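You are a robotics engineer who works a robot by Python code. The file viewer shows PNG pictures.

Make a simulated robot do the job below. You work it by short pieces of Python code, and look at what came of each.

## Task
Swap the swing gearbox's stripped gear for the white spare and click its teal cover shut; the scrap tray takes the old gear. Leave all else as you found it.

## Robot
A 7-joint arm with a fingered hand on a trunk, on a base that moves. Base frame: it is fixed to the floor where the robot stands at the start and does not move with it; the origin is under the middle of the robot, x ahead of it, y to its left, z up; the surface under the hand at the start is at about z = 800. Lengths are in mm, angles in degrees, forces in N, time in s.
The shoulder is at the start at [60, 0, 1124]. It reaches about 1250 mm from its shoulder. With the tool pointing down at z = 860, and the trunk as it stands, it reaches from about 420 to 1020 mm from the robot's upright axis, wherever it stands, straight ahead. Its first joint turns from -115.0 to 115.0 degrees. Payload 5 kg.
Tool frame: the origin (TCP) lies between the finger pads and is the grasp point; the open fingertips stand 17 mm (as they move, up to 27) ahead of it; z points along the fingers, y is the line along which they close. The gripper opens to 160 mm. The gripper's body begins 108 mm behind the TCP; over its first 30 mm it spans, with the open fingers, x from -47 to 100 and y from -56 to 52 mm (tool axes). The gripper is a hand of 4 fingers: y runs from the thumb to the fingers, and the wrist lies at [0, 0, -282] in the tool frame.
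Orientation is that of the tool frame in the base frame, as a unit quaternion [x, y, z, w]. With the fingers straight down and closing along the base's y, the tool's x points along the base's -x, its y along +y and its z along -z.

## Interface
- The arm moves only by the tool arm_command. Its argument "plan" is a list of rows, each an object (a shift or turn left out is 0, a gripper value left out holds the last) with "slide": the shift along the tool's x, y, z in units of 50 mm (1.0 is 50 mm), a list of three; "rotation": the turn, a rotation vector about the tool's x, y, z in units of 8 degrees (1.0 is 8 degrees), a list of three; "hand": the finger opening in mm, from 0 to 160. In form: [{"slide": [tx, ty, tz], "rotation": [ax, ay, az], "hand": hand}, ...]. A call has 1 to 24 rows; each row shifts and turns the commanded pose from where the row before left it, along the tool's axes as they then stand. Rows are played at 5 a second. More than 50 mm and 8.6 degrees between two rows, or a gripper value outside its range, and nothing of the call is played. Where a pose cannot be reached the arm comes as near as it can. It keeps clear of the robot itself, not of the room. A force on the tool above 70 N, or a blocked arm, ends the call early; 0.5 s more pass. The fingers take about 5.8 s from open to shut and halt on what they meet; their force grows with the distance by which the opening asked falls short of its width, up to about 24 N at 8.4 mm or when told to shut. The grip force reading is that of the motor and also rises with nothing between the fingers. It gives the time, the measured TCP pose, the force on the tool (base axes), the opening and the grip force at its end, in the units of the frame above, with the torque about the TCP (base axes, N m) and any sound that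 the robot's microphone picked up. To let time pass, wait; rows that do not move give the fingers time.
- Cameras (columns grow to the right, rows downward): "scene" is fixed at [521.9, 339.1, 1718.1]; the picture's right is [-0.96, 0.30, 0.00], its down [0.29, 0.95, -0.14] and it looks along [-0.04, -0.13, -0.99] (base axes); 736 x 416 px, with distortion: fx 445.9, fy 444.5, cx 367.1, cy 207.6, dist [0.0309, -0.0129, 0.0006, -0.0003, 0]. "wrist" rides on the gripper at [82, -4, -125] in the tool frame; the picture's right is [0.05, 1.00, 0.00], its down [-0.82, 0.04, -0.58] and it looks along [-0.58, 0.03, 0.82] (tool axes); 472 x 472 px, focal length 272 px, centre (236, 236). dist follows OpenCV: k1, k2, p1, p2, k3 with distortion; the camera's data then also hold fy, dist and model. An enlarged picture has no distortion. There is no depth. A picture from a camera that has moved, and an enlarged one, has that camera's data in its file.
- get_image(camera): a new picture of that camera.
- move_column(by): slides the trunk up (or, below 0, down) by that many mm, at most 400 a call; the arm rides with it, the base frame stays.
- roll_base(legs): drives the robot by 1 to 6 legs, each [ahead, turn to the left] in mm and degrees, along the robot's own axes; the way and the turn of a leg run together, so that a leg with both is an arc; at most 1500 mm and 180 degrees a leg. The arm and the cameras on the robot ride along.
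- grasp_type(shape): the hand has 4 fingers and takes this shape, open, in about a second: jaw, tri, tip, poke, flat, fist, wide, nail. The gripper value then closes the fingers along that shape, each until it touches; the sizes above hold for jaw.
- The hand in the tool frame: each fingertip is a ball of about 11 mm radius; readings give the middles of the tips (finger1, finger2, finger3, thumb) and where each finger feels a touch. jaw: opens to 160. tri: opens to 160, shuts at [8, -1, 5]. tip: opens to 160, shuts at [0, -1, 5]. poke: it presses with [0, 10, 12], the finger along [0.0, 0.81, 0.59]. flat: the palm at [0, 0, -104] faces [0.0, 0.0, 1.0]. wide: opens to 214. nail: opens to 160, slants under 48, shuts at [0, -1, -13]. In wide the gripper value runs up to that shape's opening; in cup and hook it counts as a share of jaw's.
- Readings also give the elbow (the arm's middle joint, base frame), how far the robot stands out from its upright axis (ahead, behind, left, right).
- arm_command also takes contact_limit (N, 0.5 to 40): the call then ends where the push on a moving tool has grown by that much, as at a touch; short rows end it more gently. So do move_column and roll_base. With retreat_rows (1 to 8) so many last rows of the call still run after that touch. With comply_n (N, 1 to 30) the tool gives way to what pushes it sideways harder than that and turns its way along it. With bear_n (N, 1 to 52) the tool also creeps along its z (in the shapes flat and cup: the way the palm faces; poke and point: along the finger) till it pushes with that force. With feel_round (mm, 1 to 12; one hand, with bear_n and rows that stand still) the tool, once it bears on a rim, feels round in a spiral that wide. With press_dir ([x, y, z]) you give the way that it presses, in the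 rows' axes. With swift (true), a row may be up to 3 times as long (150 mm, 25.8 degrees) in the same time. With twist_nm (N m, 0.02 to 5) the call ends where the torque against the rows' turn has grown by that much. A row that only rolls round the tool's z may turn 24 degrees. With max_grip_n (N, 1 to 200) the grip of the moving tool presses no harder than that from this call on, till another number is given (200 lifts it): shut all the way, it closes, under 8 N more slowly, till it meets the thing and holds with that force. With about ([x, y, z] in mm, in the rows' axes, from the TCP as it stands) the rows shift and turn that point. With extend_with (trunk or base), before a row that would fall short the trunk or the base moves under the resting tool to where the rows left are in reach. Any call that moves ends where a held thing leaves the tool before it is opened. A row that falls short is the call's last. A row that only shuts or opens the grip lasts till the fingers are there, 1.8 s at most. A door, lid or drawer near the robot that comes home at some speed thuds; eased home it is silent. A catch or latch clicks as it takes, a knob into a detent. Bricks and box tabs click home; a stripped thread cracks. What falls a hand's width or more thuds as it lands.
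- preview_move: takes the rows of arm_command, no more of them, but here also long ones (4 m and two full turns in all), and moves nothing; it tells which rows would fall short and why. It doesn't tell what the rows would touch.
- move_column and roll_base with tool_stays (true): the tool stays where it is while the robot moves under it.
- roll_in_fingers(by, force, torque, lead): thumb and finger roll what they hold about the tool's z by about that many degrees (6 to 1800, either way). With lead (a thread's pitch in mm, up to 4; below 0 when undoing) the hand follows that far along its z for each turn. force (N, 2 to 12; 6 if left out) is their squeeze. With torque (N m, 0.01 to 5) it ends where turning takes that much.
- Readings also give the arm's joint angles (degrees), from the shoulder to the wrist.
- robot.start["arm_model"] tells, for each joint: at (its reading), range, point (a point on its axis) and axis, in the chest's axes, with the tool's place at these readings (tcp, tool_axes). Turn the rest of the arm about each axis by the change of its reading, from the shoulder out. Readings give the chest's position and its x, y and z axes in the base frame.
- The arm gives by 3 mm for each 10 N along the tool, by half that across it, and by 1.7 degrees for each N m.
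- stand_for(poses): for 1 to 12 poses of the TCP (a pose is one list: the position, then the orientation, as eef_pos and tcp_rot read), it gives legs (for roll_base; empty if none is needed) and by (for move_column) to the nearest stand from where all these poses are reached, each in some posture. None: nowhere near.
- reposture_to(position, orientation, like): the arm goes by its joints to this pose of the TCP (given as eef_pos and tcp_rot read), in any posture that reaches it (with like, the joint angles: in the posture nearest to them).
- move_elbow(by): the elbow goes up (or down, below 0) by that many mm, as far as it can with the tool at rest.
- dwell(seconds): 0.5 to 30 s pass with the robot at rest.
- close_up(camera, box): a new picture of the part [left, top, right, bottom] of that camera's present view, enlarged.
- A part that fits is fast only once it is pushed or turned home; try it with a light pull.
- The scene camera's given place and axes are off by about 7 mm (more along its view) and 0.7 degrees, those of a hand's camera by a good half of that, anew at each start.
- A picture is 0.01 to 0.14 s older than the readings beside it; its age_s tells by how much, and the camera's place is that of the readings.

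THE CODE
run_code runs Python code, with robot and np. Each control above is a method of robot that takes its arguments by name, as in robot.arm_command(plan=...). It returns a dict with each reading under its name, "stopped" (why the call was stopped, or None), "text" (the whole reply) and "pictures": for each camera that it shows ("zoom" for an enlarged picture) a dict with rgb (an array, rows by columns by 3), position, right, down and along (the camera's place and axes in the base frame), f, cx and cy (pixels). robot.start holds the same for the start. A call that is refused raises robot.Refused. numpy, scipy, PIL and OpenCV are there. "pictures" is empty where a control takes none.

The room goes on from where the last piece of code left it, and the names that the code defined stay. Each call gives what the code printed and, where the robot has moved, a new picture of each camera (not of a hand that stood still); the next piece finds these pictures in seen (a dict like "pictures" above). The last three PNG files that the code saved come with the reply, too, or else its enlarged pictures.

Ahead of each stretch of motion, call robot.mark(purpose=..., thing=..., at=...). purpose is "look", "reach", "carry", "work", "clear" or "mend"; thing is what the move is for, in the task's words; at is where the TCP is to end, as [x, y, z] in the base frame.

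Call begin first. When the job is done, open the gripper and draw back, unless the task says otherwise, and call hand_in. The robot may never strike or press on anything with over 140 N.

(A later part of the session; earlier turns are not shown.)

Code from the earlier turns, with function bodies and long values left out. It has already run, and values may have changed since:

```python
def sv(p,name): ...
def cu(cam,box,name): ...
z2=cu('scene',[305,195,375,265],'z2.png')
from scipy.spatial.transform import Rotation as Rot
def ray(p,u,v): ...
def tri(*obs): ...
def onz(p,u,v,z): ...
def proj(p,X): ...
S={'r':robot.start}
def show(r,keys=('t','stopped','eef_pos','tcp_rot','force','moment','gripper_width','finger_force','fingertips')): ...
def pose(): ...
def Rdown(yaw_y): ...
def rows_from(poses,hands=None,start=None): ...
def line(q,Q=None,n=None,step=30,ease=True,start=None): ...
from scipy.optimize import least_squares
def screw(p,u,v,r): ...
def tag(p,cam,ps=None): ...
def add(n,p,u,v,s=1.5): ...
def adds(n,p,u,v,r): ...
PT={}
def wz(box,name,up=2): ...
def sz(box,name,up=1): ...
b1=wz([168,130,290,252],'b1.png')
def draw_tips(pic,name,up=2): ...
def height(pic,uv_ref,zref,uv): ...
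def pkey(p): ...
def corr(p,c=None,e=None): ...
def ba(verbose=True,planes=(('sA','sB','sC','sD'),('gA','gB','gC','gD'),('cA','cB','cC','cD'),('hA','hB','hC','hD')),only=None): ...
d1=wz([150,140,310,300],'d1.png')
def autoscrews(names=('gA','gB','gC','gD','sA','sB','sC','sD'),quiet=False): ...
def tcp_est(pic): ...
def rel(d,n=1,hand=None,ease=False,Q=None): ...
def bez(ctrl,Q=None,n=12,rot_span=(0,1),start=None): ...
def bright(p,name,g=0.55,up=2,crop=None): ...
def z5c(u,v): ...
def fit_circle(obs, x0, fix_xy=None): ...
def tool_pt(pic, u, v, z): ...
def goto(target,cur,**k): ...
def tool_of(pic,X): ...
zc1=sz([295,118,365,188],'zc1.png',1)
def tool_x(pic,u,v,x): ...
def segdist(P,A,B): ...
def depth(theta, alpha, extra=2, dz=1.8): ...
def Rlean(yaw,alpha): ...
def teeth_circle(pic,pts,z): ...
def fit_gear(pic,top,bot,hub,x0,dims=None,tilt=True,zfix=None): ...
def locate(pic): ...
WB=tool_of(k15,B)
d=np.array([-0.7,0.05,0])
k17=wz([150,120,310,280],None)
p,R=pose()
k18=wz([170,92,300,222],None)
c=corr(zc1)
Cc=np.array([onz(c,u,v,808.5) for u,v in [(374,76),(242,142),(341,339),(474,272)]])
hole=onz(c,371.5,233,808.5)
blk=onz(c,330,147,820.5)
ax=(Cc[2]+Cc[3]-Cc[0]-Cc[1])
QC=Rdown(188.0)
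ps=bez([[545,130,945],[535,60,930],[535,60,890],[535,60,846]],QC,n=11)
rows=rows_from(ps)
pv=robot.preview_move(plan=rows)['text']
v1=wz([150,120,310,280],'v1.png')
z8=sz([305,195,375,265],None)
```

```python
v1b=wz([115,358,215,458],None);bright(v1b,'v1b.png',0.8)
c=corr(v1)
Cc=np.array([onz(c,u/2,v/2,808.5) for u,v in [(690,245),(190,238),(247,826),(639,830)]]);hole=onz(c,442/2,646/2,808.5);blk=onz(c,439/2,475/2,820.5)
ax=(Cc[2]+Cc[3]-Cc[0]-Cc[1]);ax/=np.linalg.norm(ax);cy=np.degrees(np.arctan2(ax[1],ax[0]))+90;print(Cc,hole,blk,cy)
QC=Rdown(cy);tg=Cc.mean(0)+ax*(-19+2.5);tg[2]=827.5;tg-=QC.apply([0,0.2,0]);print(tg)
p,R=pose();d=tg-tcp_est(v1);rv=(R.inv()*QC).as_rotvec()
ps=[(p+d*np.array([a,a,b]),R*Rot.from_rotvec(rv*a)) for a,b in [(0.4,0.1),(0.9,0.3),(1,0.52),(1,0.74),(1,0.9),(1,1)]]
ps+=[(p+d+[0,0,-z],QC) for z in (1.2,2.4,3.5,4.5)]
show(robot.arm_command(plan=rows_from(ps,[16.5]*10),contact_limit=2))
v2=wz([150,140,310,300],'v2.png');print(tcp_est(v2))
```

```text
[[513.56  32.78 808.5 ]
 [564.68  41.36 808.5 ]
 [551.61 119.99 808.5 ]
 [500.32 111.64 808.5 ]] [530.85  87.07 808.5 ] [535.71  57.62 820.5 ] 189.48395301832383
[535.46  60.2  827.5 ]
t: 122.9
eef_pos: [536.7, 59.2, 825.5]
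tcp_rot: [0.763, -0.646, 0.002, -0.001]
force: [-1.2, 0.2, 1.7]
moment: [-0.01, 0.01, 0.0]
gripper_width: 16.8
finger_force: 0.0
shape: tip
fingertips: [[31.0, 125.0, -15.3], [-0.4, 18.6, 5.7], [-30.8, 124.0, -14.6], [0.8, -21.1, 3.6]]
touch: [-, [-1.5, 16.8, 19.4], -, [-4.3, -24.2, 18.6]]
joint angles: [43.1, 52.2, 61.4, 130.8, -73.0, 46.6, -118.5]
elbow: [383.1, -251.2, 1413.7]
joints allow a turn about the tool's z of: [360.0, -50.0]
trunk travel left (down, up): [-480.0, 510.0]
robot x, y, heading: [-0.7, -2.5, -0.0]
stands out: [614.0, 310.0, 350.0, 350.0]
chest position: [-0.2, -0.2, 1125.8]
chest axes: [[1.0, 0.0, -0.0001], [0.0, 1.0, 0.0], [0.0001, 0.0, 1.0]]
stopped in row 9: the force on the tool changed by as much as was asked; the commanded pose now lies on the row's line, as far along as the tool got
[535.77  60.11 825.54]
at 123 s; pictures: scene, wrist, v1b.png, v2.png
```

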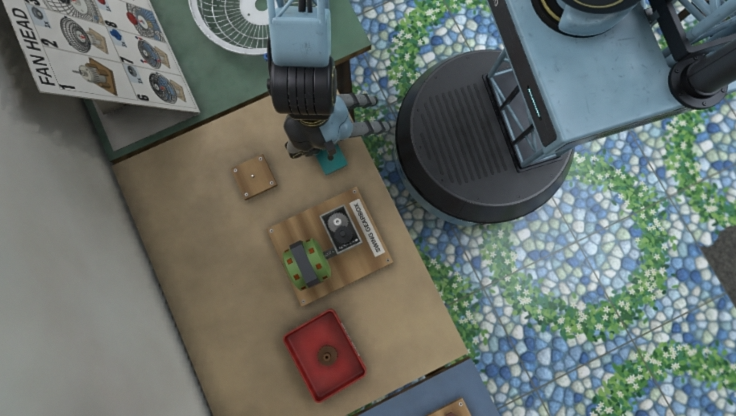

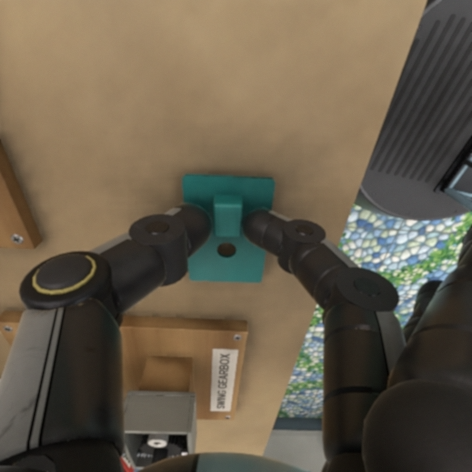

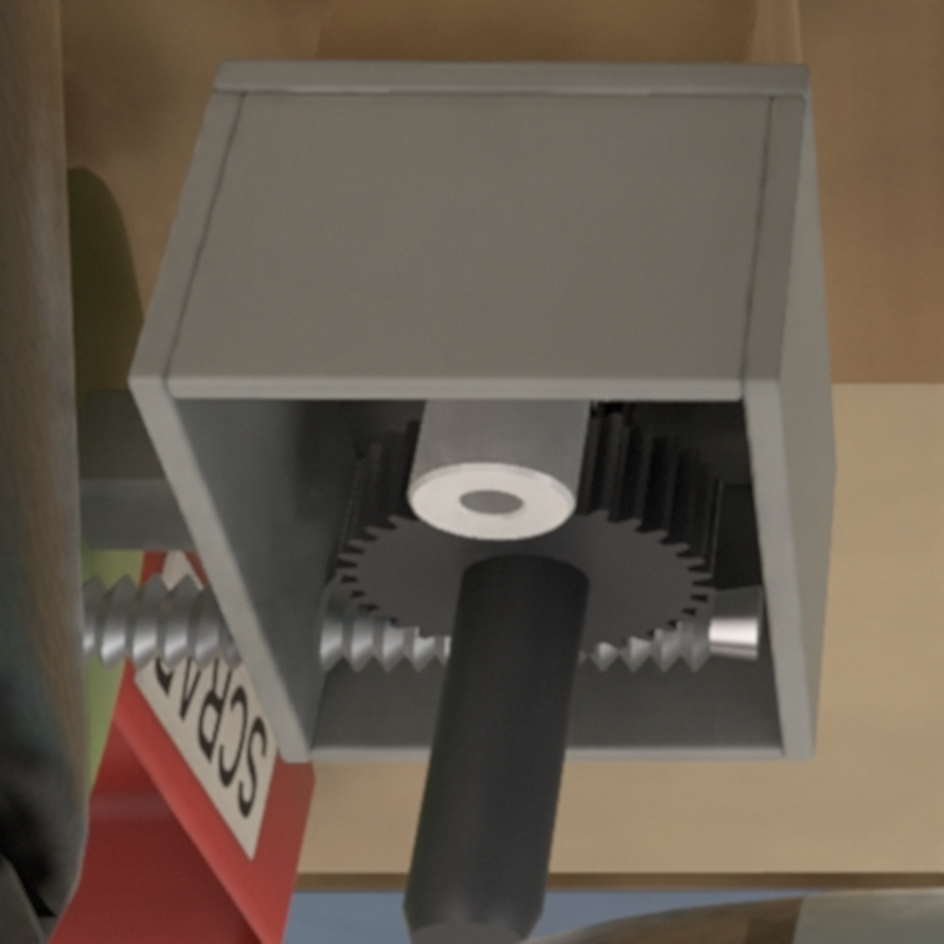

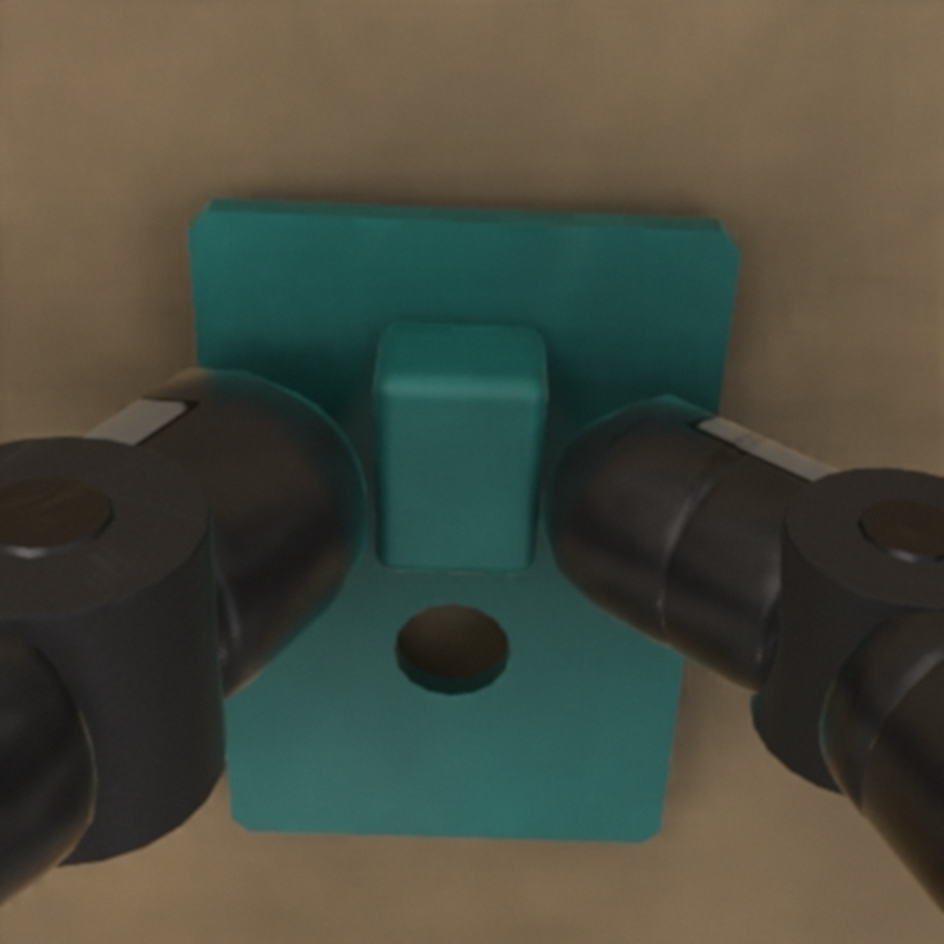

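```python
show(robot.arm_command(plan=rel([0,0,0.9],n=1)+[{'hand':0}],max_grip_n=5))
v3=wz([150,140,310,300],'v3.png');print(tcp_est(v3))
```

```text
t: 124.2
eef_pos: [536.6, 58.6, 826.5]
tcp_rot: [0.763, -0.646, 0.002, -0.001]
force: [0.1, 0.0, 0.6]
moment: [-0.01, -0.04, 0.01]
gripper_width: 12.9
finger_force: 5.2
shape: tip
fingertips: [[29.9, 113.6, -6.0], [0.1, 16.7, 5.6], [-29.9, 114.5, -6.9], [-0.4, -19.8, 3.7]]
touch: [-, [0.6, 6.2, 6.3], -, [-0.2, -8.8, 5.9]]
joint angles: [43.2, 52.1, 61.5, 130.9, -72.9, 46.6, -118.7]
elbow: [382.5, -252.8, 1415.2]
joints allow a turn about the tool's z of: [360.0, -50.0]
trunk travel left (down, up): [-480.0, 510.0]
robot x, y, heading: [-0.7, -2.5, -0.0]
stands out: [613.0, 310.0, 350.0, 350.0]
chest position: [-0.2, -0.2, 1125.8]
chest axes: [[1.0, 0.0, -0.0001], [0.0, 1.0, 0.0], [0.0001, 0.0, 1.0]]
[536.07  59.41 826.84]
at 124 s; pictures: scene, wrist, v3.png
```

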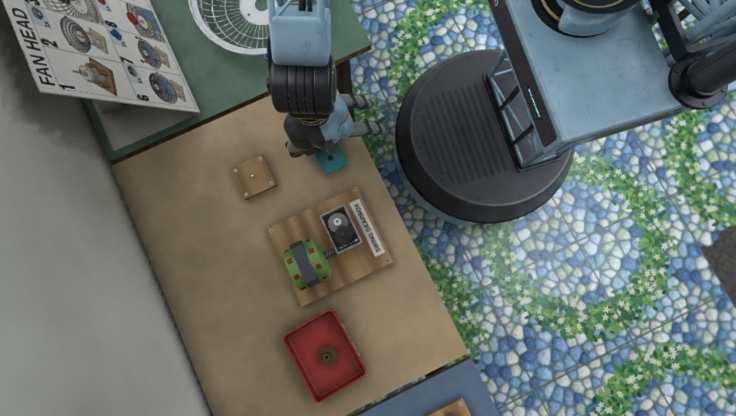

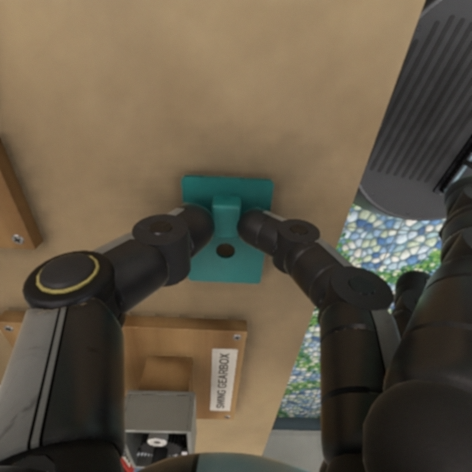

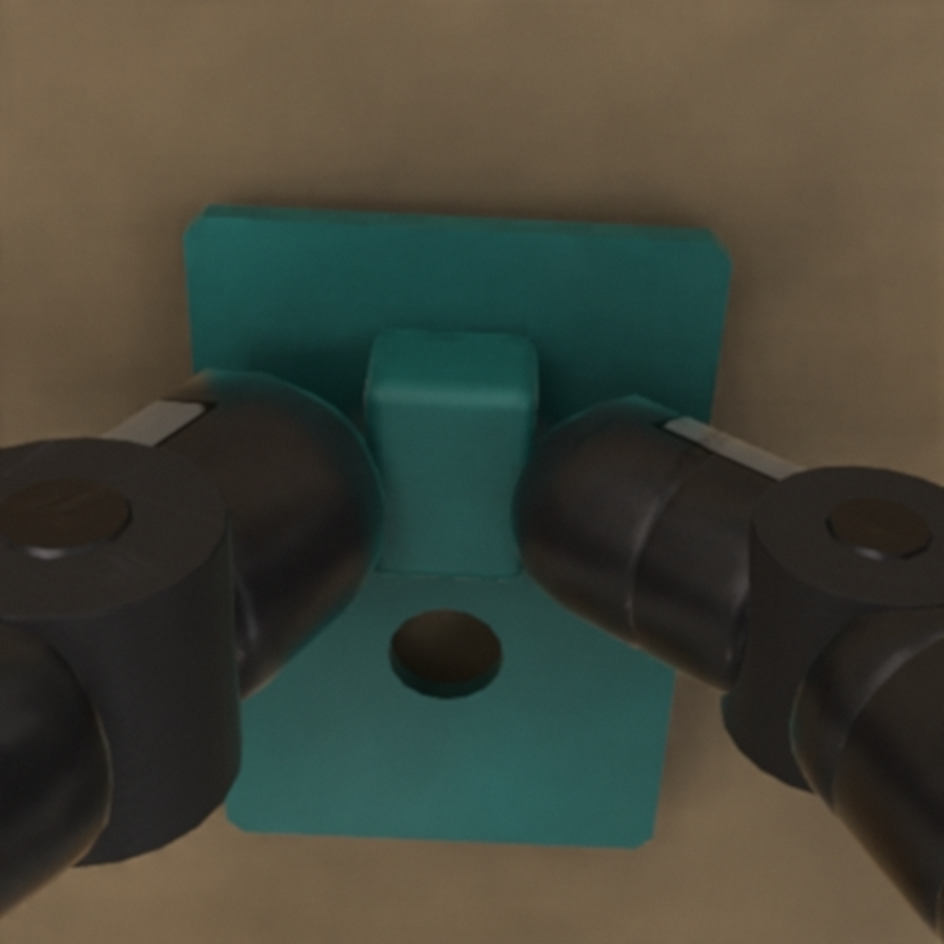

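```python
robot.mark(purpose='carry',thing='teal cover',at=[554.5,227,894])
show(robot.arm_command(plan=[{'hand':0}]+rel([0,0,10],n=3,ease=True),max_grip_n=20))
v4=wz([150,140,310,300],'v4.png');print(tcp_est(v4))
```

```text
t: 125.3
eef_pos: [535.6, 59.1, 837.7]
tcp_rot: [0.763, -0.646, 0.003, 0.0]
force: [-1.5, -0.1, -0.6]
moment: [0.01, -0.01, -0.02]
gripper_width: 12.1
finger_force: 19.7
shape: tip
fingertips: [[29.9, 95.2, 3.6], [-0.3, 14.0, 5.8], [-29.8, 95.9, 3.7], [0.7, -17.5, 3.2]]
touch: [-, [0.0, 7.1, 5.9], -, [0.1, -9.4, 6.4]]
joint angles: [43.8, 51.3, 62.6, 130.8, -71.4, 47.1, -119.7]
elbow: [378.0, -250.2, 1420.6]
joints allow a turn about the tool's z of: [360.0, -50.0]
trunk travel left (down, up): [-480.0, 510.0]
robot x, y, heading: [-0.7, -2.5, -0.0]
stands out: [613.0, 310.0, 350.0, 350.0]
chest position: [-0.2, -0.3, 1125.8]
chest axes: [[1.0, 0.0, -0.0001], [0.0, 1.0, 0.0001], [0.0001, -0.0001, 1.0]]
[536.6   59.96 837.01]
at 125 s; pictures: scene, wrist, v4.png
```

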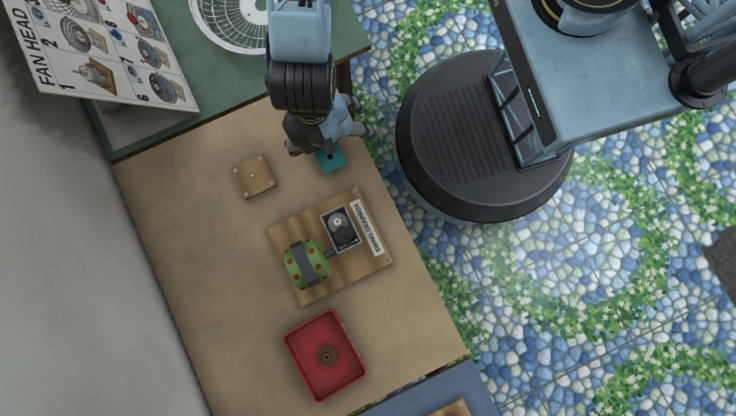

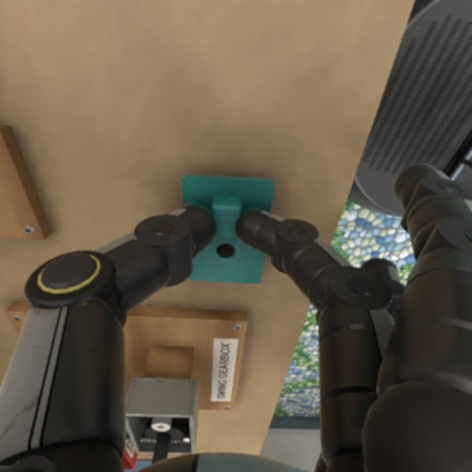

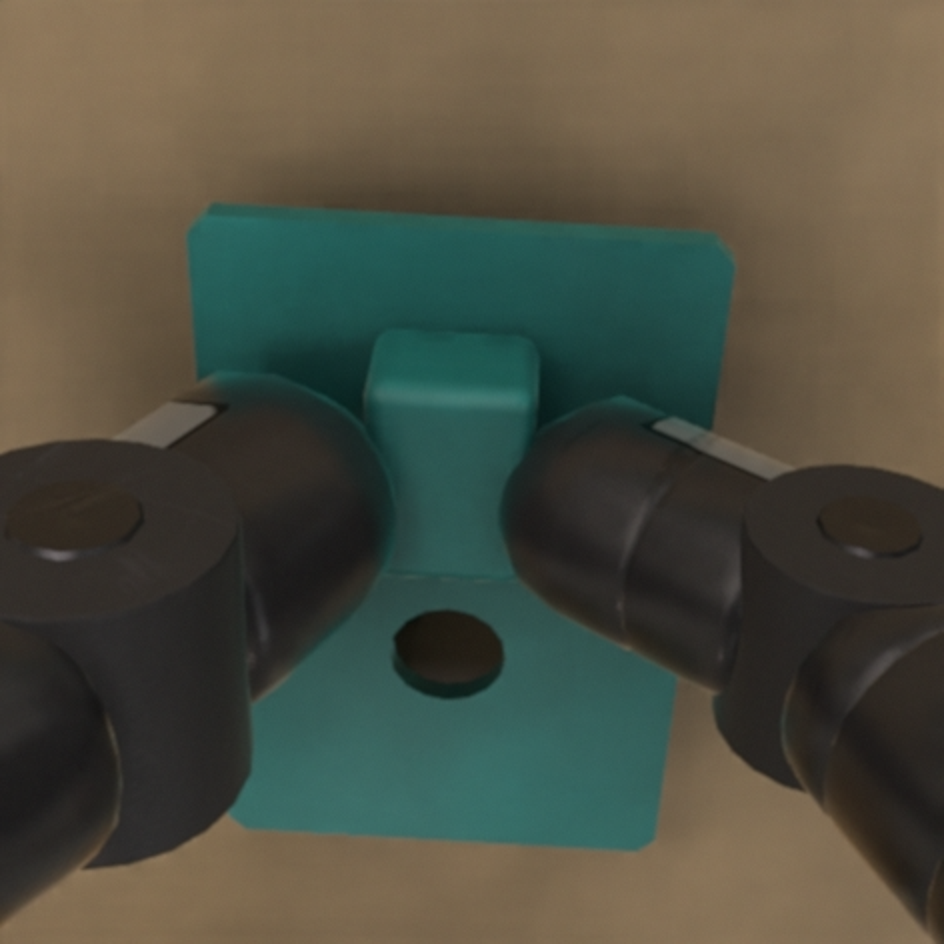

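```python
from scipy.ndimage import map_coordinates,gaussian_filter
def cover_edges(pic,C,Rc,dims=(51.85,79.75,3.0)):
    c=corr(pic);im=pic['rgb'].astype(float);t=gaussian_filter((im[...,1]-im[...,0]),0.7);lum=gaussian_filter(im.max(2),0.7)
    w,l,th=dims;out=[]
    E={'L':([w/2,0,0],[0,1,0],l/2-5,[1,0,0]),'R':([-w/2,0,0],[0,1,0],l/2-5,[-1,0,0]),'F':([0,l/2,0],[1,0,0],w/2-5,[0,1,0]),'N':([0,-l/2,-th],[1,0,0],w/2-5,[0,-1,0])}
    for k,(o,d,h,nn) in E.items():
        for s in np.linspace(-h,h,25):
            X=C+Rc.apply(np.array(o)+s*np.array(d));a=proj(c,X-Rc.apply(nn)*2.5);b=proj(c,X+Rc.apply(nn)*2.5)
            q=a+(b-a)*np.linspace(0,1,101)[:,None]
            if q.min()<2 or q.max()>469:continue
            v=map_coordinates(t,[q[:,1]-.5,q[:,0]-.5],order=1);L=map_coordinates(lum,[q[:,1]-.5,q[:,0]-.5],order=1)
            if v[:10].mean()<25 or v[-10:].mean()>8 or L[-10:].mean()<68:continue
            g=np.gradient(v);i=np.argmin(g);wt=np.clip(-g[max(i-8,0):i+9],0,None)**2;i=(wt*np.arange(101)[max(i-8,0):i+9]).sum()/wt.sum()
            out.append((k,np.array(o,float),np.array(d,float),a+(b-a)*i/100))
    return out
def fit_cover(pic,C,Rc):
    c=corr(pic)
    for it in range(3):
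        ed=cover_edges(pic,C,Rc)
        def res(x):
            R2=Rot.from_rotvec(np.radians(x[3:]))*Rc;r=[]
            for k,o,d,uv in ed:
                ro,rd=ray(c,*uv);n=np.cross(rd,R2.apply(d));r.append((C+x[:3]+R2.apply(o)-ro)@n/np.linalg.norm(n))
            return r+list(x*0.02)
        s=least_squares(res,np.zeros(6),loss='soft_l1',f_scale=0.1);C=C+s.x[:3];Rc=Rot.from_rotvec(np.radians(s.x[3:]))*Rc
    print('n',{k:sum(e[0]==k for e in ed) for k in 'LRFN'},'rms',np.std(s.fun[:-6]).round(3),'C',C,'ypr',Rc.as_euler('ZXY',degrees=True));return C,Rc
Rz=lambda a:Rot.from_euler('z',a,degrees=True)
CH,RH=fit_cover(d1,np.array([552,243.3,876.9]),Rz(8.3))
fit_cover(b1,np.array([552,243.3,876.9]),Rz(8.3))
print(np.mean([PT[n] for n in ('hA','hB','hC','hD')],0))
fit_cover(v2,Cc.mean(0),Rz(9.5))
C4,R4=fit_cover(v4,Cc.mean(0)+[1,0,11],Rz(9.5))
Rt=pose()[1];C_T=Rt.inv().apply(C4-tcp_est(v4));R_T=Rt.inv()*R4;print(C_T)
```

```text
n {'L': 9, 'R': 15, 'F': 25, 'N': 25} rms 0.055 C [552.11 243.37 877.37] ypr [8.48 0.12 0.09]
n {'L': 19, 'R': 25, 'F': 25, 'N': 25} rms 0.034 C [552.02 243.11 877.89] ypr [ 8.44 -0.17  0.06]
[551.93 243.3  873.72]
n {'L': 6, 'R': 13, 'F': 25, 'N': 25} rms 0.048 C [532.75  75.7  808.43] ypr [ 9.88 -0.02  0.04]
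n {'L': 5, 'R': 13, 'F': 25, 'N': 25} rms 0.039 C [533.73  76.78 819.66] ypr [ 9.75 -0.28  2.21]
[-17.14   0.12  17.28]
at 125 s; pictures: none, as the robot has not moved
```

```python
CH=np.array([551.97,243.3,877.0]);RH=Rz(8.38)
QH=RH*R_T.inv();tg=CH+[0,0,29]-QH.apply(C_T);print(tg)
p,R=pose()
ps=bez([p+[0,0,120],[538,90,975],[tg[0],tg[1],970],tg],QH,n=13,rot_span=(0.1,0.9))
print(np.array([p for p,_ in ps]))
rows=rows_from(ps)
pv=robot.preview_move(plan=rows)['text'];assert pv.startswith('every row'),pv
show(robot.arm_command(plan=rows))
v5=wz([150,140,310,300],'v5.png');autoscrews(('gA','gB','gD'));p=locate(v5);Rt=pose()[1]
C5,R5=fit_cover(v5,p+Rt.apply(C_T),Rt*R_T)
```

```text
[553.79 226.23 923.26]
[[535.6   59.12 842.24]
 [535.62  59.38 854.88]
 [535.73  60.59 874.11]
 [536.08  64.43 898.21]
 [537.06  74.42 924.36]
 [539.18  94.91 946.22]
 [542.24 123.41 957.72]
 [545.53 153.36 960.36]
 [548.64 181.07 957.14]
 [551.25 204.1  949.6 ]
 [553.04 219.76 938.71]
 [553.73 225.74 927.76]
 [553.79 226.23 923.26]]
t: 128.4
eef_pos: [554.2, 227.8, 921.6]
tcp_rot: [0.756, -0.655, 0.012, -0.014]
force: [-0.2, 0.6, -0.8]
moment: [0.02, -0.02, 0.01]
gripper_width: 12.0
finger_force: 20.5
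shape: tip
fingertips: [[29.8, 93.6, 3.1], [-0.3, 14.0, 5.8], [-30.0, 94.9, 4.8], [0.7, -17.5, 3.2]]
touch: [-, [-0.3, 7.2, 6.0], -, [0.7, -8.9, 5.6]]
joint angles: [27.9, 46.9, 69.0, 122.3, -59.7, 53.3, -111.7]
elbow: [411.1, -142.4, 1455.1]
joints allow a turn about the tool's z of: [360.0, -70.0]
trunk travel left (down, up): [-480.0, 510.0]
robot x, y, heading: [-0.7, -2.5, -0.0]
stands out: [629.0, 310.0, 350.0, 350.0]
chest position: [-0.2, -0.1, 1125.8]
chest axes: [[1.0, 0.0, -0.0001], [0.0, 1.0, -0.0001], [0.0001, 0.0001, 1.0]]
gA [-0.5  2.6] 28.8 True
gB [-1.1  1.1] 31.9 True
gD [20.7 -0.1] 17.9 False
pose err [-0.02 -0.19 -0.23  0.01  0.02 -0.03] res [-0.02 -0.25  0.03  0.21]
n {'L': 5, 'R': 13, 'F': 25, 'N': 13} rms 0.057 C [552.85 244.1  905.05] ypr [ 8.59 -0.03  0.55]
at 128 s; pictures: scene, wrist, v5.png
```

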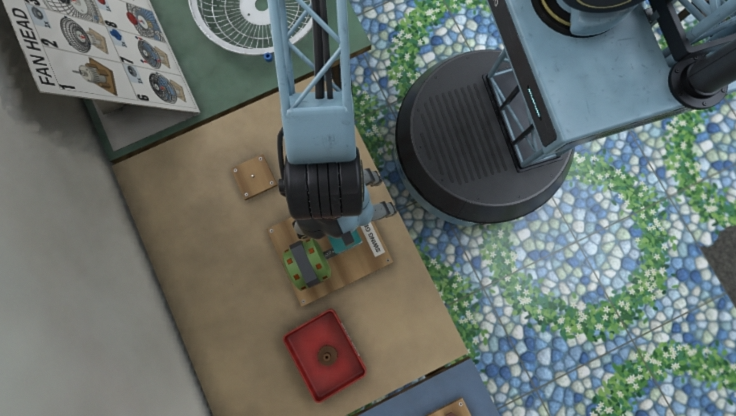

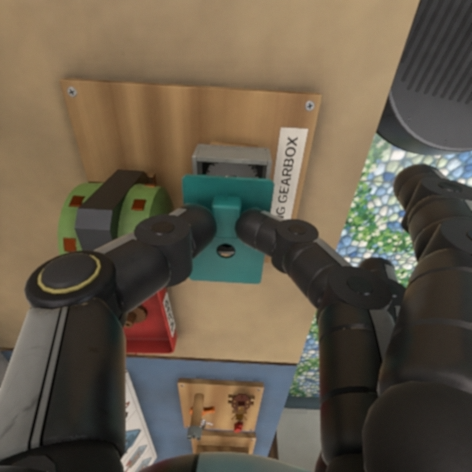

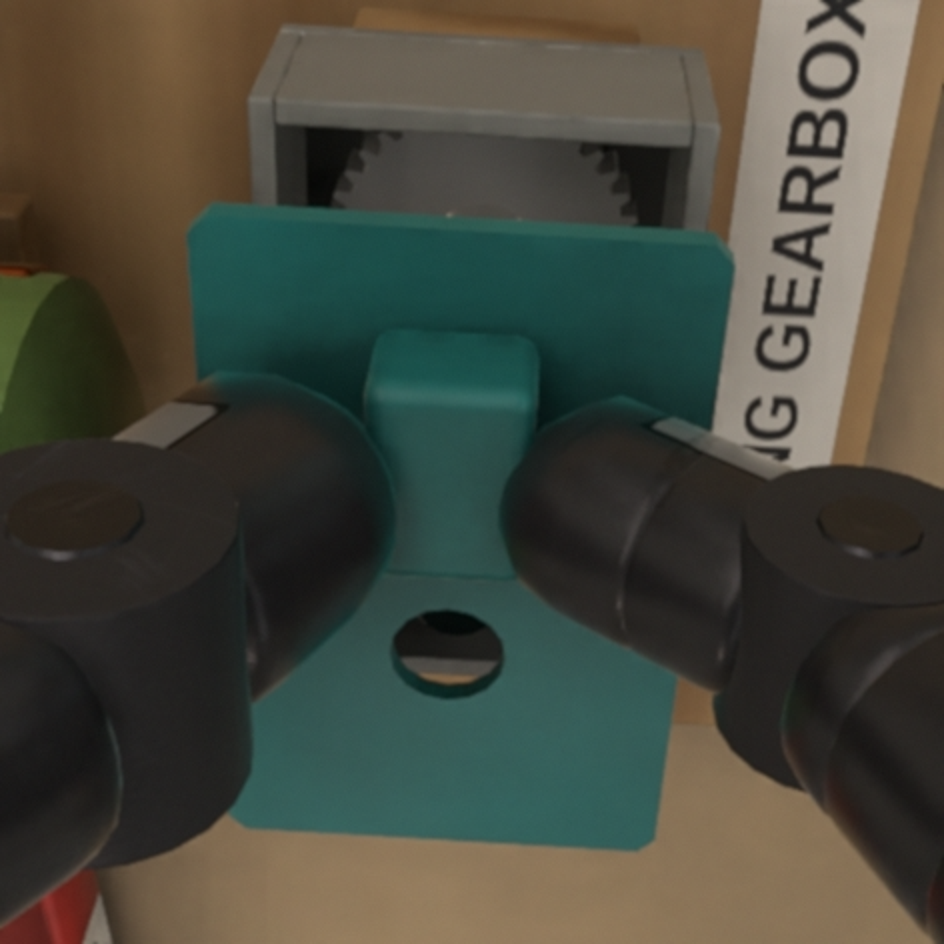

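```python
p,R=pose();d=np.array([-0.9,-0.8,0]);Q=Rot.from_rotvec(np.radians([0,-0.3,-0.2]))*R
ps=[(p+d+[0,0,-z],Q) for z in (1.5,3.5,5.5,7,8.5,10,12.5,15.5,18,19.7)]
show(robot.arm_command(plan=rows_from(ps),contact_limit=2.5))
v6=wz([150,140,310,300],'v6.png');autoscrews(('gA','gB'));p=locate(v6);Rt=pose()[1]
C6,R6=fit_cover(v6,p+Rt.apply(C_T),Rt*R_T)
```

```text
t: 130.7
eef_pos: [552.8, 226.4, 903.3]
tcp_rot: [0.756, -0.655, 0.014, -0.016]
force: [0.2, 0.0, -0.3]
moment: [0.01, -0.01, -0.01]
gripper_width: 12.0
finger_force: 20.1
shape: tip
fingertips: [[29.8, 93.6, 3.1], [-0.3, 14.0, 5.8], [-30.0, 94.9, 4.8], [0.7, -17.5, 3.2]]
touch: [-, [-0.1, 6.5, 5.6], -, [0.1, -9.3, 6.0]]
joint angles: [26.8, 47.6, 66.9, 123.2, -62.0, 51.3, -110.0]
elbow: [416.1, -137.3, 1444.7]
joints allow a turn about the tool's z of: [360.0, -70.0]
trunk travel left (down, up): [-480.0, 510.0]
robot x, y, heading: [-0.7, -2.5, -0.0]
stands out: [628.0, 310.0, 350.0, 350.0]
chest position: [-0.2, -0.1, 1125.8]
chest axes: [[1.0, 0.0, -0.0001], [0.0, 1.0, -0.0001], [0.0001, 0.0001, 1.0]]
gA [-2.8 -8. ] 30.9 True
gB [-5.8 -9.3] 34.4 True
pose err [-0.54  0.72  0.17 -0.03  0.02 -0.02] res [ 0.06 -0.07  0.    0.18]
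n {'L': 5, 'R': 13, 'F': 25, 'N': 10} rms 0.048 C [551.61 242.8  886.37] ypr [ 8.45  0.29 -0.  ]
at 131 s; pictures: scene, wrist, v6.png
```

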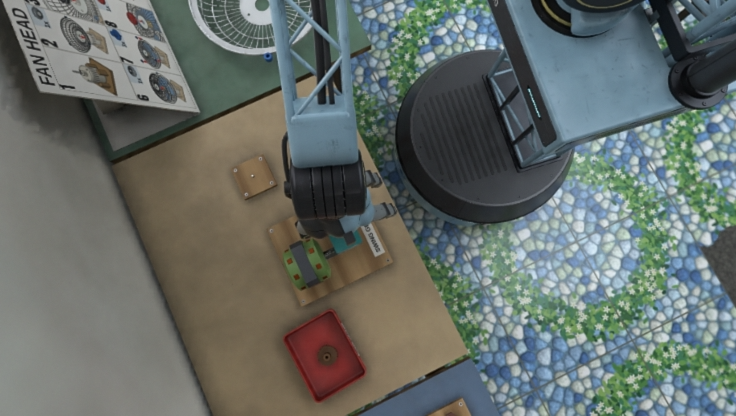

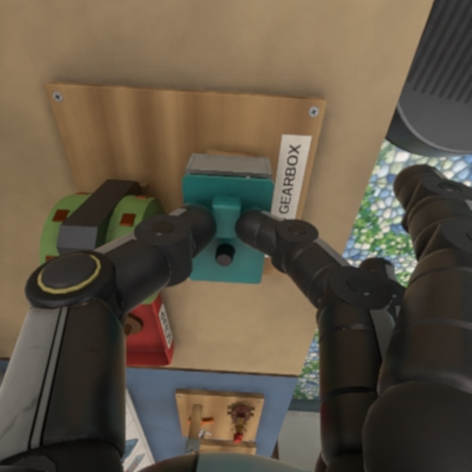

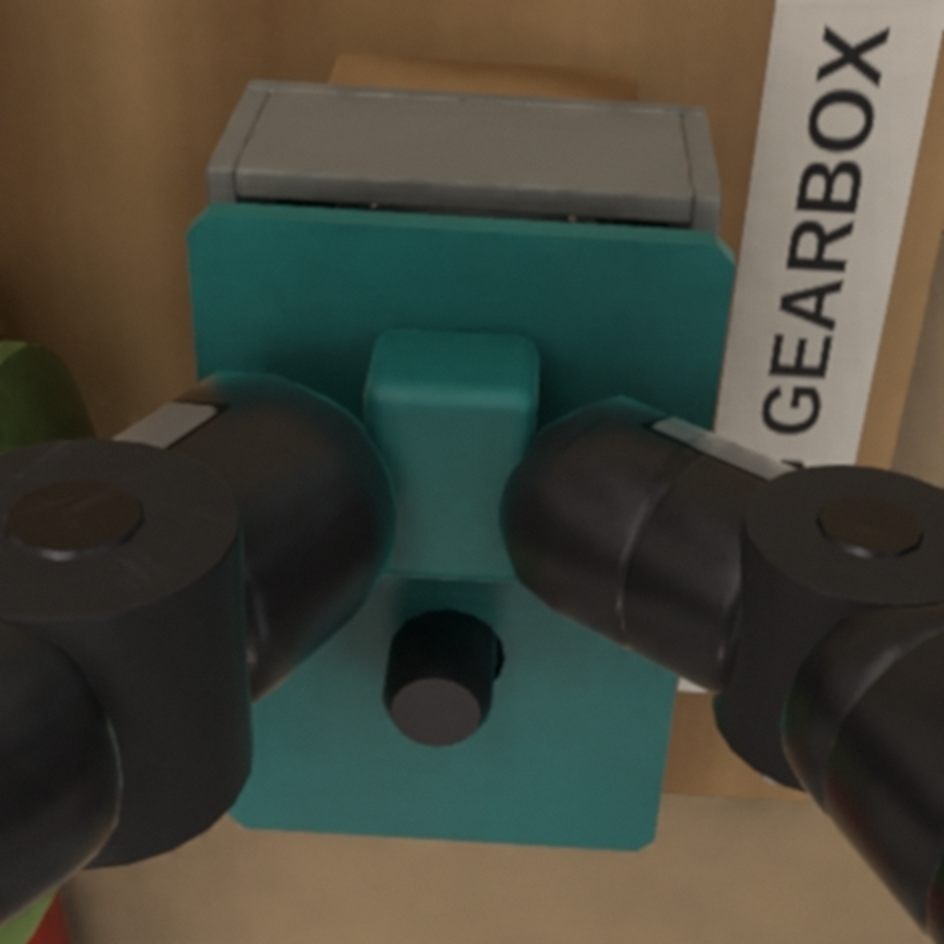

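```python
robot.mark(purpose='work',thing='teal cover',at=[553.6,226.5,893])
p,R=pose();d=np.array([0.6,0.4,0])
ps=[(p+d+[0,0,-z],R) for z in (1.3,2.8,4.2,5.6,7,8.4,9.6,10.8,12,13,14)]
show(robot.arm_command(plan=rows_from(ps),contact_limit=12))
v7=wz([150,140,310,300],'v7.png');autoscrews(('gA','gB'));p=locate(v7);Rt=pose()[1]
C7,R7=fit_cover(v7,p+Rt.apply(C_T),Rt*R_T)
```

```text
t: 133.4
eef_pos: [553.1, 226.9, 895.1]
tcp_rot: [0.756, -0.655, 0.013, -0.017]
force: [-0.3, -1.1, 2.0]
moment: [-0.03, -0.04, -0.01]
gripper_width: 12.2
finger_force: 20.1
shape: tip
fingertips: [[29.8, 93.6, 3.1], [-0.3, 14.0, 5.8], [-30.0, 94.9, 4.8], [0.7, -17.5, 3.2]]
touch: [-, [-0.8, 6.7, 5.5], -, [0.2, -8.9, 5.6]]
joint angles: [26.1, 48.0, 65.8, 123.2, -62.9, 50.5, -109.4]
elbow: [422.0, -133.5, 1443.5]
joints allow a turn about the tool's z of: [360.0, -70.0]
trunk travel left (down, up): [-480.0, 510.0]
robot x, y, heading: [-0.7, -2.5, -0.0]
stands out: [628.0, 310.0, 350.0, 350.0]
chest position: [-0.3, -0.2, 1125.7]
chest axes: [[1.0, 0.0001, 0.0], [-0.0001, 1.0, 0.0], [0.0, 0.0, 1.0]]
stopped in row 11: the force on the tool changed by as much as was asked; the commanded pose now lies on the row's line, as far along as the tool got
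gA [-9.5  9.5] 32.5 True
gB [-1.3  7.5] 36.2 True
pose err [-0.54 -1.07  0.46  0.02  0.04 -0.05] res [ 0.2  -0.35 -0.09  0.29]
n {'L': 5, 'R': 14, 'F': 25, 'N': 25} rms 0.046 C [552.09 243.59 878.33] ypr [ 8.48  1.53 -0.04]
at 133 s; pictures: scene, wrist, v7.png
```

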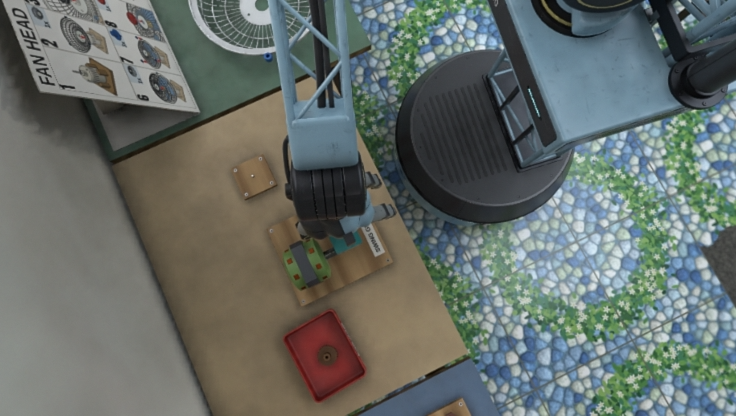

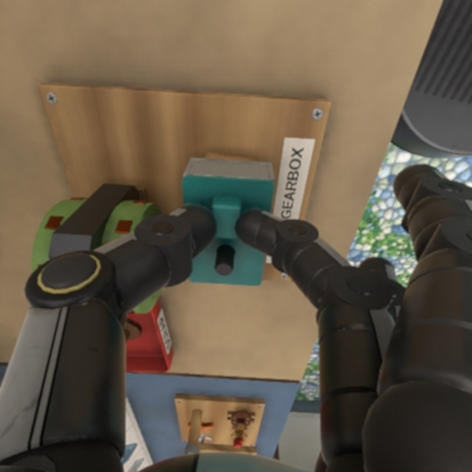

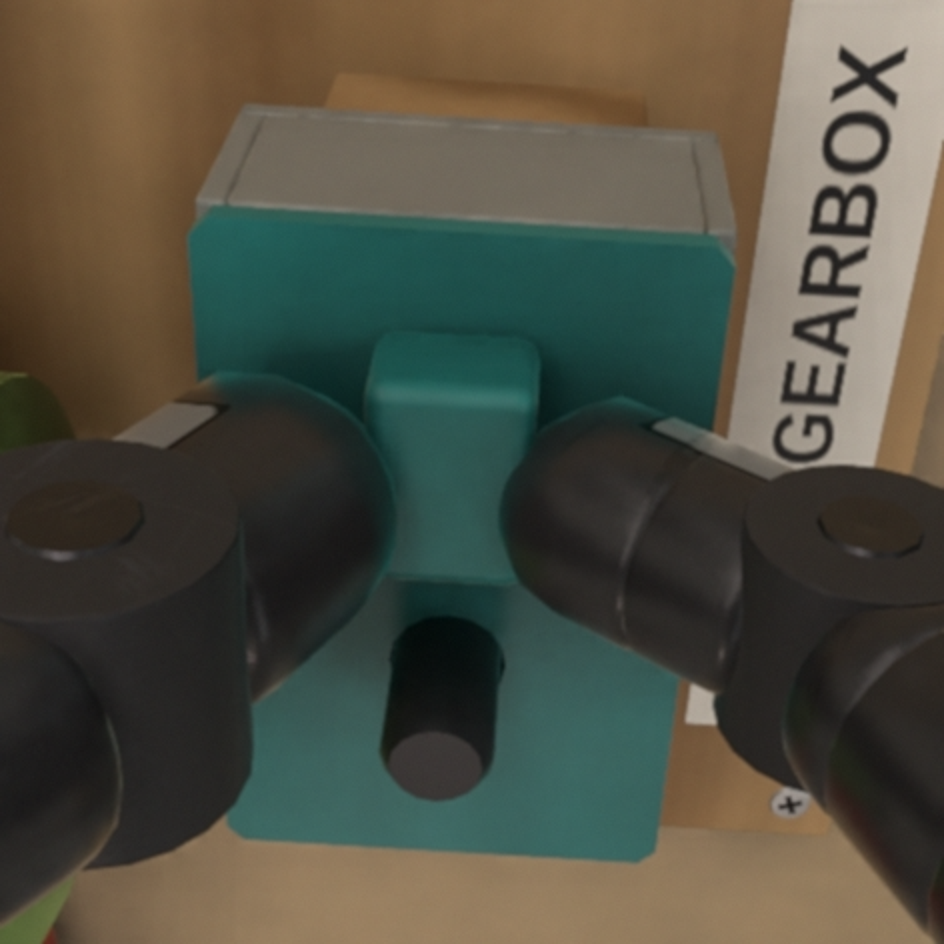

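```python
p,R=pose();Q=Rot.from_rotvec(np.radians(-1.5)*RH.apply([1,0,0]))*R
show(robot.arm_command(plan=rel([0,0,-10],n=8,Q=Q),contact_limit=25))
v8=wz([150,140,310,300],'v8.png');autoscrews(('gA','gB'));p=locate(v8);Rt=pose()[1]
C8,R8=fit_cover(v8,C7,R7)
```

```text
t: 135.2
eef_pos: [553.7, 227.1, 893.2]
tcp_rot: [0.756, -0.654, 0.021, -0.009]
force: [2.0, -3.9, 24.9]
moment: [0.03, 0.01, -0.01]
gripper_width: 13.0
finger_force: 20.1
shape: tip
fingertips: [[29.8, 93.6, 3.1], [-0.5, 13.9, 5.1], [-30.0, 94.9, 4.8], [0.7, -17.5, 3.2]]
touch: [-, [-0.3, 8.2, 7.5], -, [0.2, -10.5, 5.9]]
joint angles: [24.8, 47.9, 64.9, 122.8, -63.1, 51.4, -108.8]
elbow: [421.0, -121.9, 1444.0]
joints allow a turn about the tool's z of: [360.0, -70.0]
trunk travel left (down, up): [-480.0, 510.0]
robot x, y, heading: [-0.7, -2.5, -0.0]
stands out: [628.0, 310.0, 350.0, 350.0]
chest position: [-1.5, -1.0, 1125.0]
chest axes: [[1.0, -0.0002, 0.0008], [0.0002, 1.0, 0.0006], [-0.0008, -0.0006, 1.0]]
heard: snap
gA [-0.4  8.2] 32.1 True
gB [1.4 6.7] 35.8 True
pose err [ 0.17 -0.69 -0.23  0.02  0.02 -0.04] res [-0.01 -0.28  0.01  0.17]
n {'L': 5, 'R': 14, 'F': 25, 'N': 25} rms 0.045 C [552.01 243.34 877.36] ypr [ 8.46 -0.04  0.09]
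at 135 s; pictures: scene, wrist, v8.png
```

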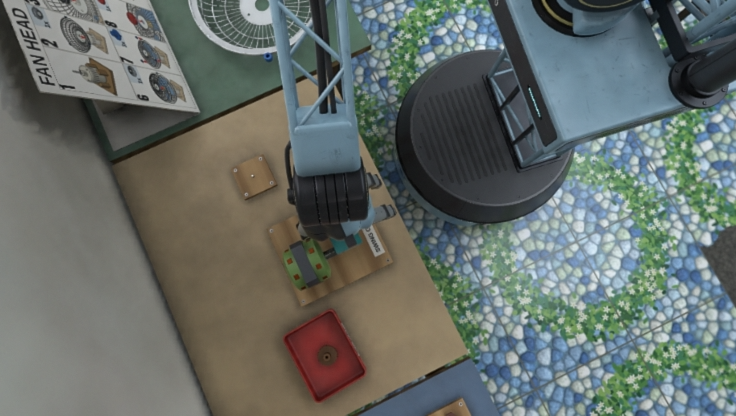

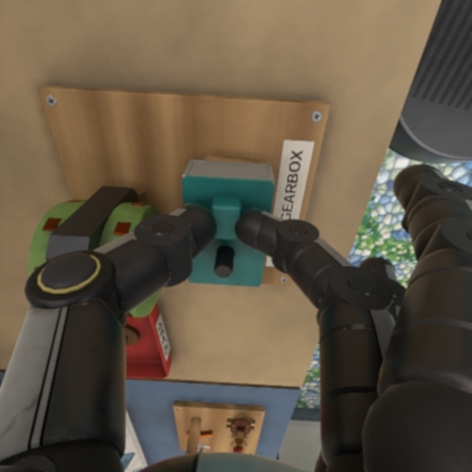

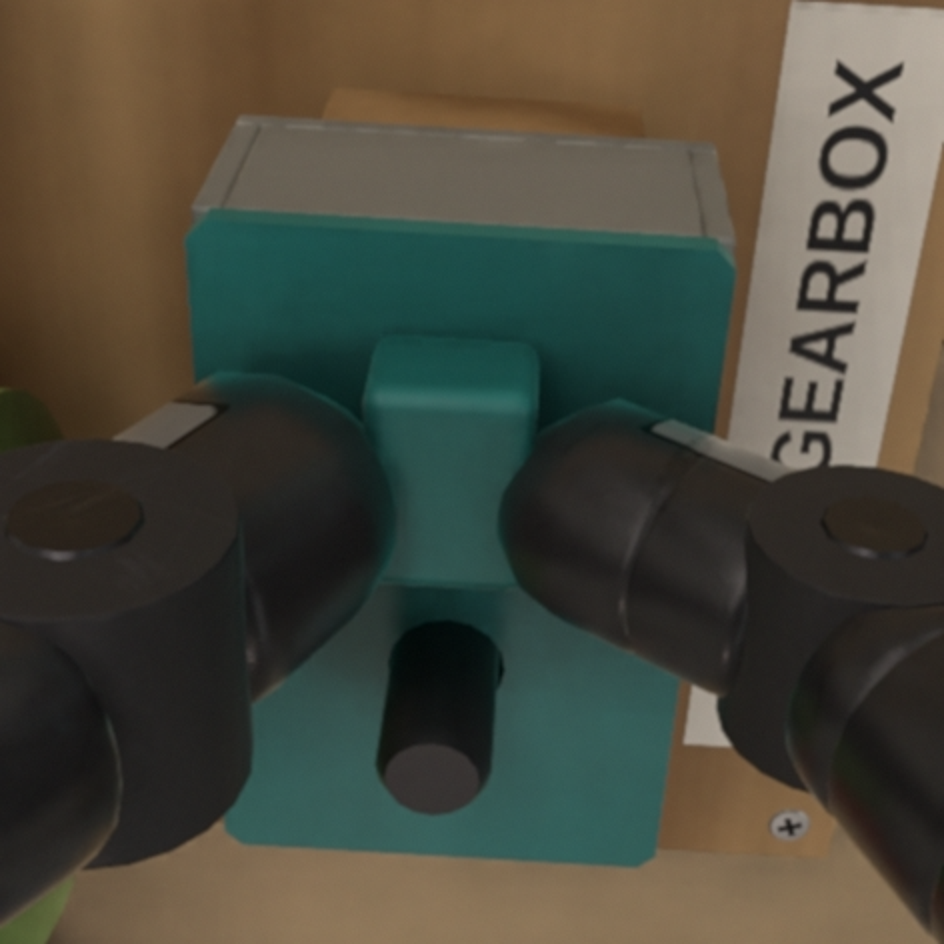

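```python
show(robot.arm_command(plan=rel([0,0,8.5],n=4)))
```

```text
t: 136.2
eef_pos: [553.3, 225.1, 893.3]
tcp_rot: [0.756, -0.654, 0.021, -0.009]
force: [1.9, -1.4, 3.0]
moment: [0.01, -0.01, 0.03]
gripper_width: 12.3
finger_force: 20.1
shape: tip
fingertips: [[29.8, 93.6, 3.1], [-0.5, 13.9, 5.1], [-30.0, 94.9, 4.8], [0.0, -18.6, 4.2]]
touch: [-, [-0.1, 7.4, 5.0], -, [-0.4, -8.5, 5.7]]
joint angles: [24.9, 47.7, 65.0, 122.9, -62.8, 51.4, -108.9]
elbow: [421.9, -124.7, 1446.9]
joints allow a turn about the tool's z of: [360.0, -70.0]
trunk travel left (down, up): [-480.0, 510.0]
robot x, y, heading: [-0.7, -2.5, -0.0]
stands out: [628.0, 310.0, 350.0, 350.0]
chest position: [-0.5, 0.6, 1123.5]
chest axes: [[1.0, 0.0001, 0.0], [-0.0001, 1.0, 0.0], [0.0, 0.0, 1.0]]
at 136 s; pictures: scene, wrist
```

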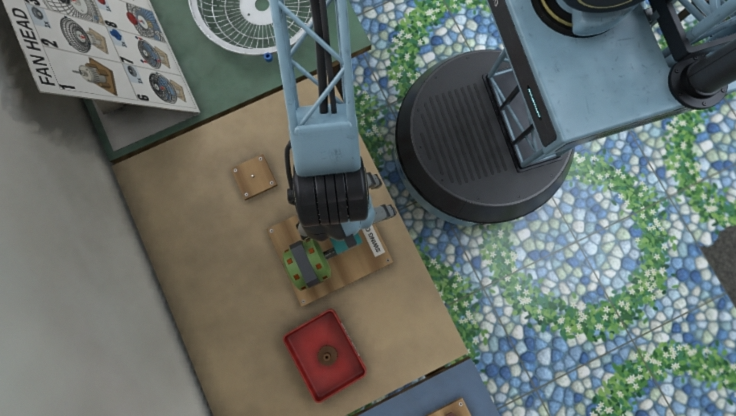

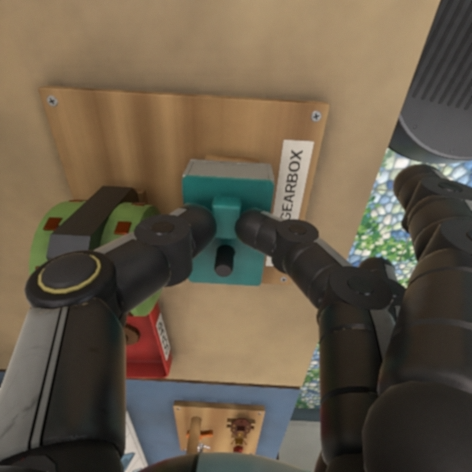

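```python
show(robot.arm_command(plan=rel([0.2,-0.1,2.5],n=2)+[{},{},{}]))
v9=wz([150,140,310,300],'v9.png',1);autoscrews(('gA','gB'));p=locate(v9)
C9,R9=fit_cover(v9,C8,R8)
```

```text
t: 137.3
eef_pos: [553.5, 227.0, 893.9]
tcp_rot: [0.756, -0.654, 0.021, -0.009]
force: [2.0, -0.5, -1.2]
mean force: [2.24, -0.81, -1.66]
moment: [0.0, -0.06, -0.01]
gripper_width: 11.4
finger_force: 19.9
shape: tip
fingertips: [[29.8, 93.6, 3.1], [-0.5, 13.7, 5.9], [-30.0, 94.9, 4.8], [0.0, -18.6, 4.2]]
touch: [-, [0.4, 7.1, 6.7], -, [0.0, -8.6, 6.3]]
joint angles: [24.9, 47.6, 65.1, 122.9, -62.7, 51.4, -109.0]
elbow: [420.3, -125.0, 1448.8]
joints allow a turn about the tool's z of: [360.0, -70.0]
trunk travel left (down, up): [-480.0, 510.0]
robot x, y, heading: [-0.7, -2.5, -0.0]
stands out: [628.0, 310.0, 350.0, 350.0]
chest position: [-0.2, 0.7, 1123.8]
chest axes: [[1.0, 0.0, -0.0003], [0.0, 1.0, -0.0001], [0.0003, 0.0001, 1.0]]
gA [-2.1 10.3] 32.0 True
gB [4.4 9.6] 35.7 True
pose err [ 0.17 -1.    0.2   0.03  0.01 -0.02] res [ 0.07 -0.21 -0.07  0.11]
n {'L': 5, 'R': 13, 'F': 25, 'N': 25} rms 0.045 C [551.92 243.3  877.28] ypr [ 8.43 -0.09  0.03]
at 137 s; pictures: scene, wrist, v9.png
```

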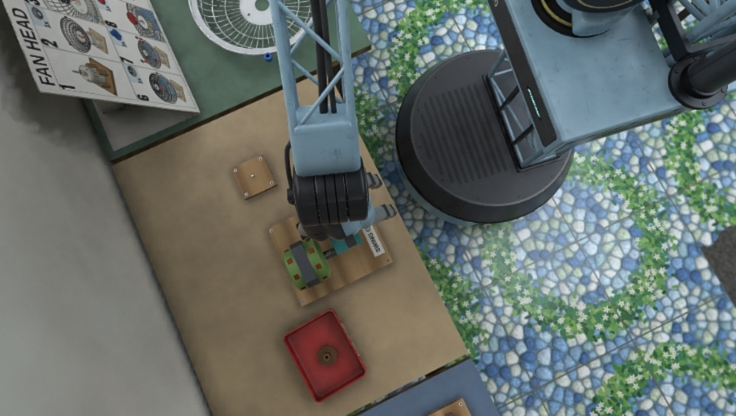

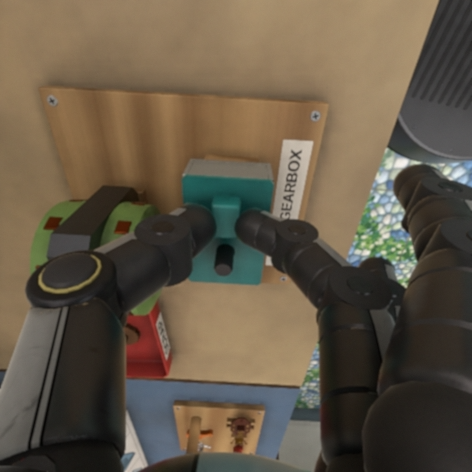

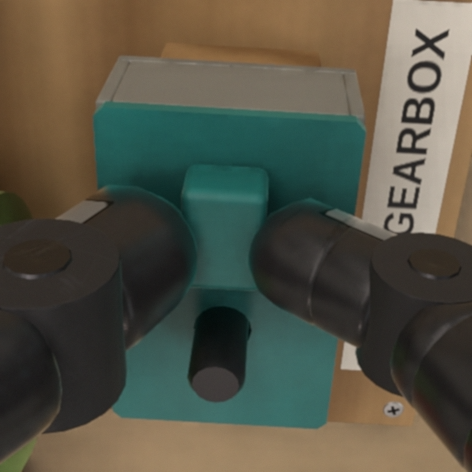

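```python
robot.mark(purpose='clear',thing='teal cover',at=[560,110,1020])
show(robot.arm_command(plan=[{'hand':20}]))
assert S['r']['finger_force']<3
p,R=pose()
ps=bez([p+[0,0,90],p+[0,-10,120],[560,110,1020]],Rdown(188),n=12,rot_span=(0.3,1))
show(robot.arm_command(plan=rows_from(ps,np.linspace(22,82,12)),max_grip_n=200))
ze=sz([305,195,375,265],'ze.png',2)
zf=sz([200,110,480,410],'zf.png',2)
print('cover now');fit_cover(ze,C9,R9);print('cover at start');fit_cover(z2,C9,R9)
```

```text
t: 138.8
eef_pos: [553.3, 226.2, 894.9]
tcp_rot: [0.756, -0.654, 0.025, -0.01]
force: [-0.1, -0.6, 0.2]
mean force: [0.73, -0.4, -0.19]
moment: [0.0, 0.0, 0.01]
gripper_width: 19.2
finger_force: 0.0
shape: tip
fingertips: [[30.4, 115.4, -8.5], [-0.1, 19.2, 5.9], [-29.7, 116.1, -9.5], [0.1, -22.4, 4.2]]
joint angles: [24.8, 47.3, 65.0, 123.1, -63.1, 51.2, -108.6]
elbow: [419.5, -120.5, 1448.2]
joints allow a turn about the tool's z of: [360.0, -70.0]
trunk travel left (down, up): [-480.0, 510.0]
robot x, y, heading: [-0.7, -2.5, -0.0]
stands out: [630.0, 310.0, 350.0, 350.0]
chest position: [-0.4, 0.7, 1123.8]
chest axes: [[1.0, 0.0, -0.0001], [0.0, 1.0, -0.0001], [0.0001, 0.0001, 1.0]]
t: 141.7
eef_pos: [559.7, 109.4, 1019.5]
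tcp_rot: [0.755, -0.655, 0.0, -0.002]
force: [0.5, 0.0, 0.4]
moment: [-0.04, -0.04, 0.0]
gripper_width: 79.4
finger_force: 0.0
shape: tip
fingertips: [[29.7, 124.1, -13.1], [0.3, 49.9, 5.9], [-29.3, 123.8, -14.3], [0.2, -52.4, 4.0]]
joint angles: [49.8, 41.8, 82.4, 122.1, -48.5, 61.9, -130.0]
elbow: [310.7, -230.9, 1492.5]
joints allow a turn about the tool's z of: [350.0, -60.0]
trunk travel left (down, up): [-480.0, 510.0]
robot x, y, heading: [-0.7, -2.5, -0.0]
stands out: [654.0, 310.0, 350.0, 350.0]
chest position: [0.0, -0.7, 1126.0]
chest axes: [[1.0, 0.0, -0.0001], [0.0, 1.0, 0.0], [0.0001, 0.0, 1.0]]
cover now
n {'L': 22, 'R': 16, 'F': 20, 'N': 25} rms 0.035 C [551.96 243.62 880.91] ypr [ 8.34 -2.41  0.07]
cover at start
n {'L': 21, 'R': 16, 'F': 20, 'N': 25} rms 0.032 C [551.96 243.64 881.08] ypr [ 8.36 -2.27  0.34]
at 142 s; pictures: scene, wrist, ze.png, zf.png
```

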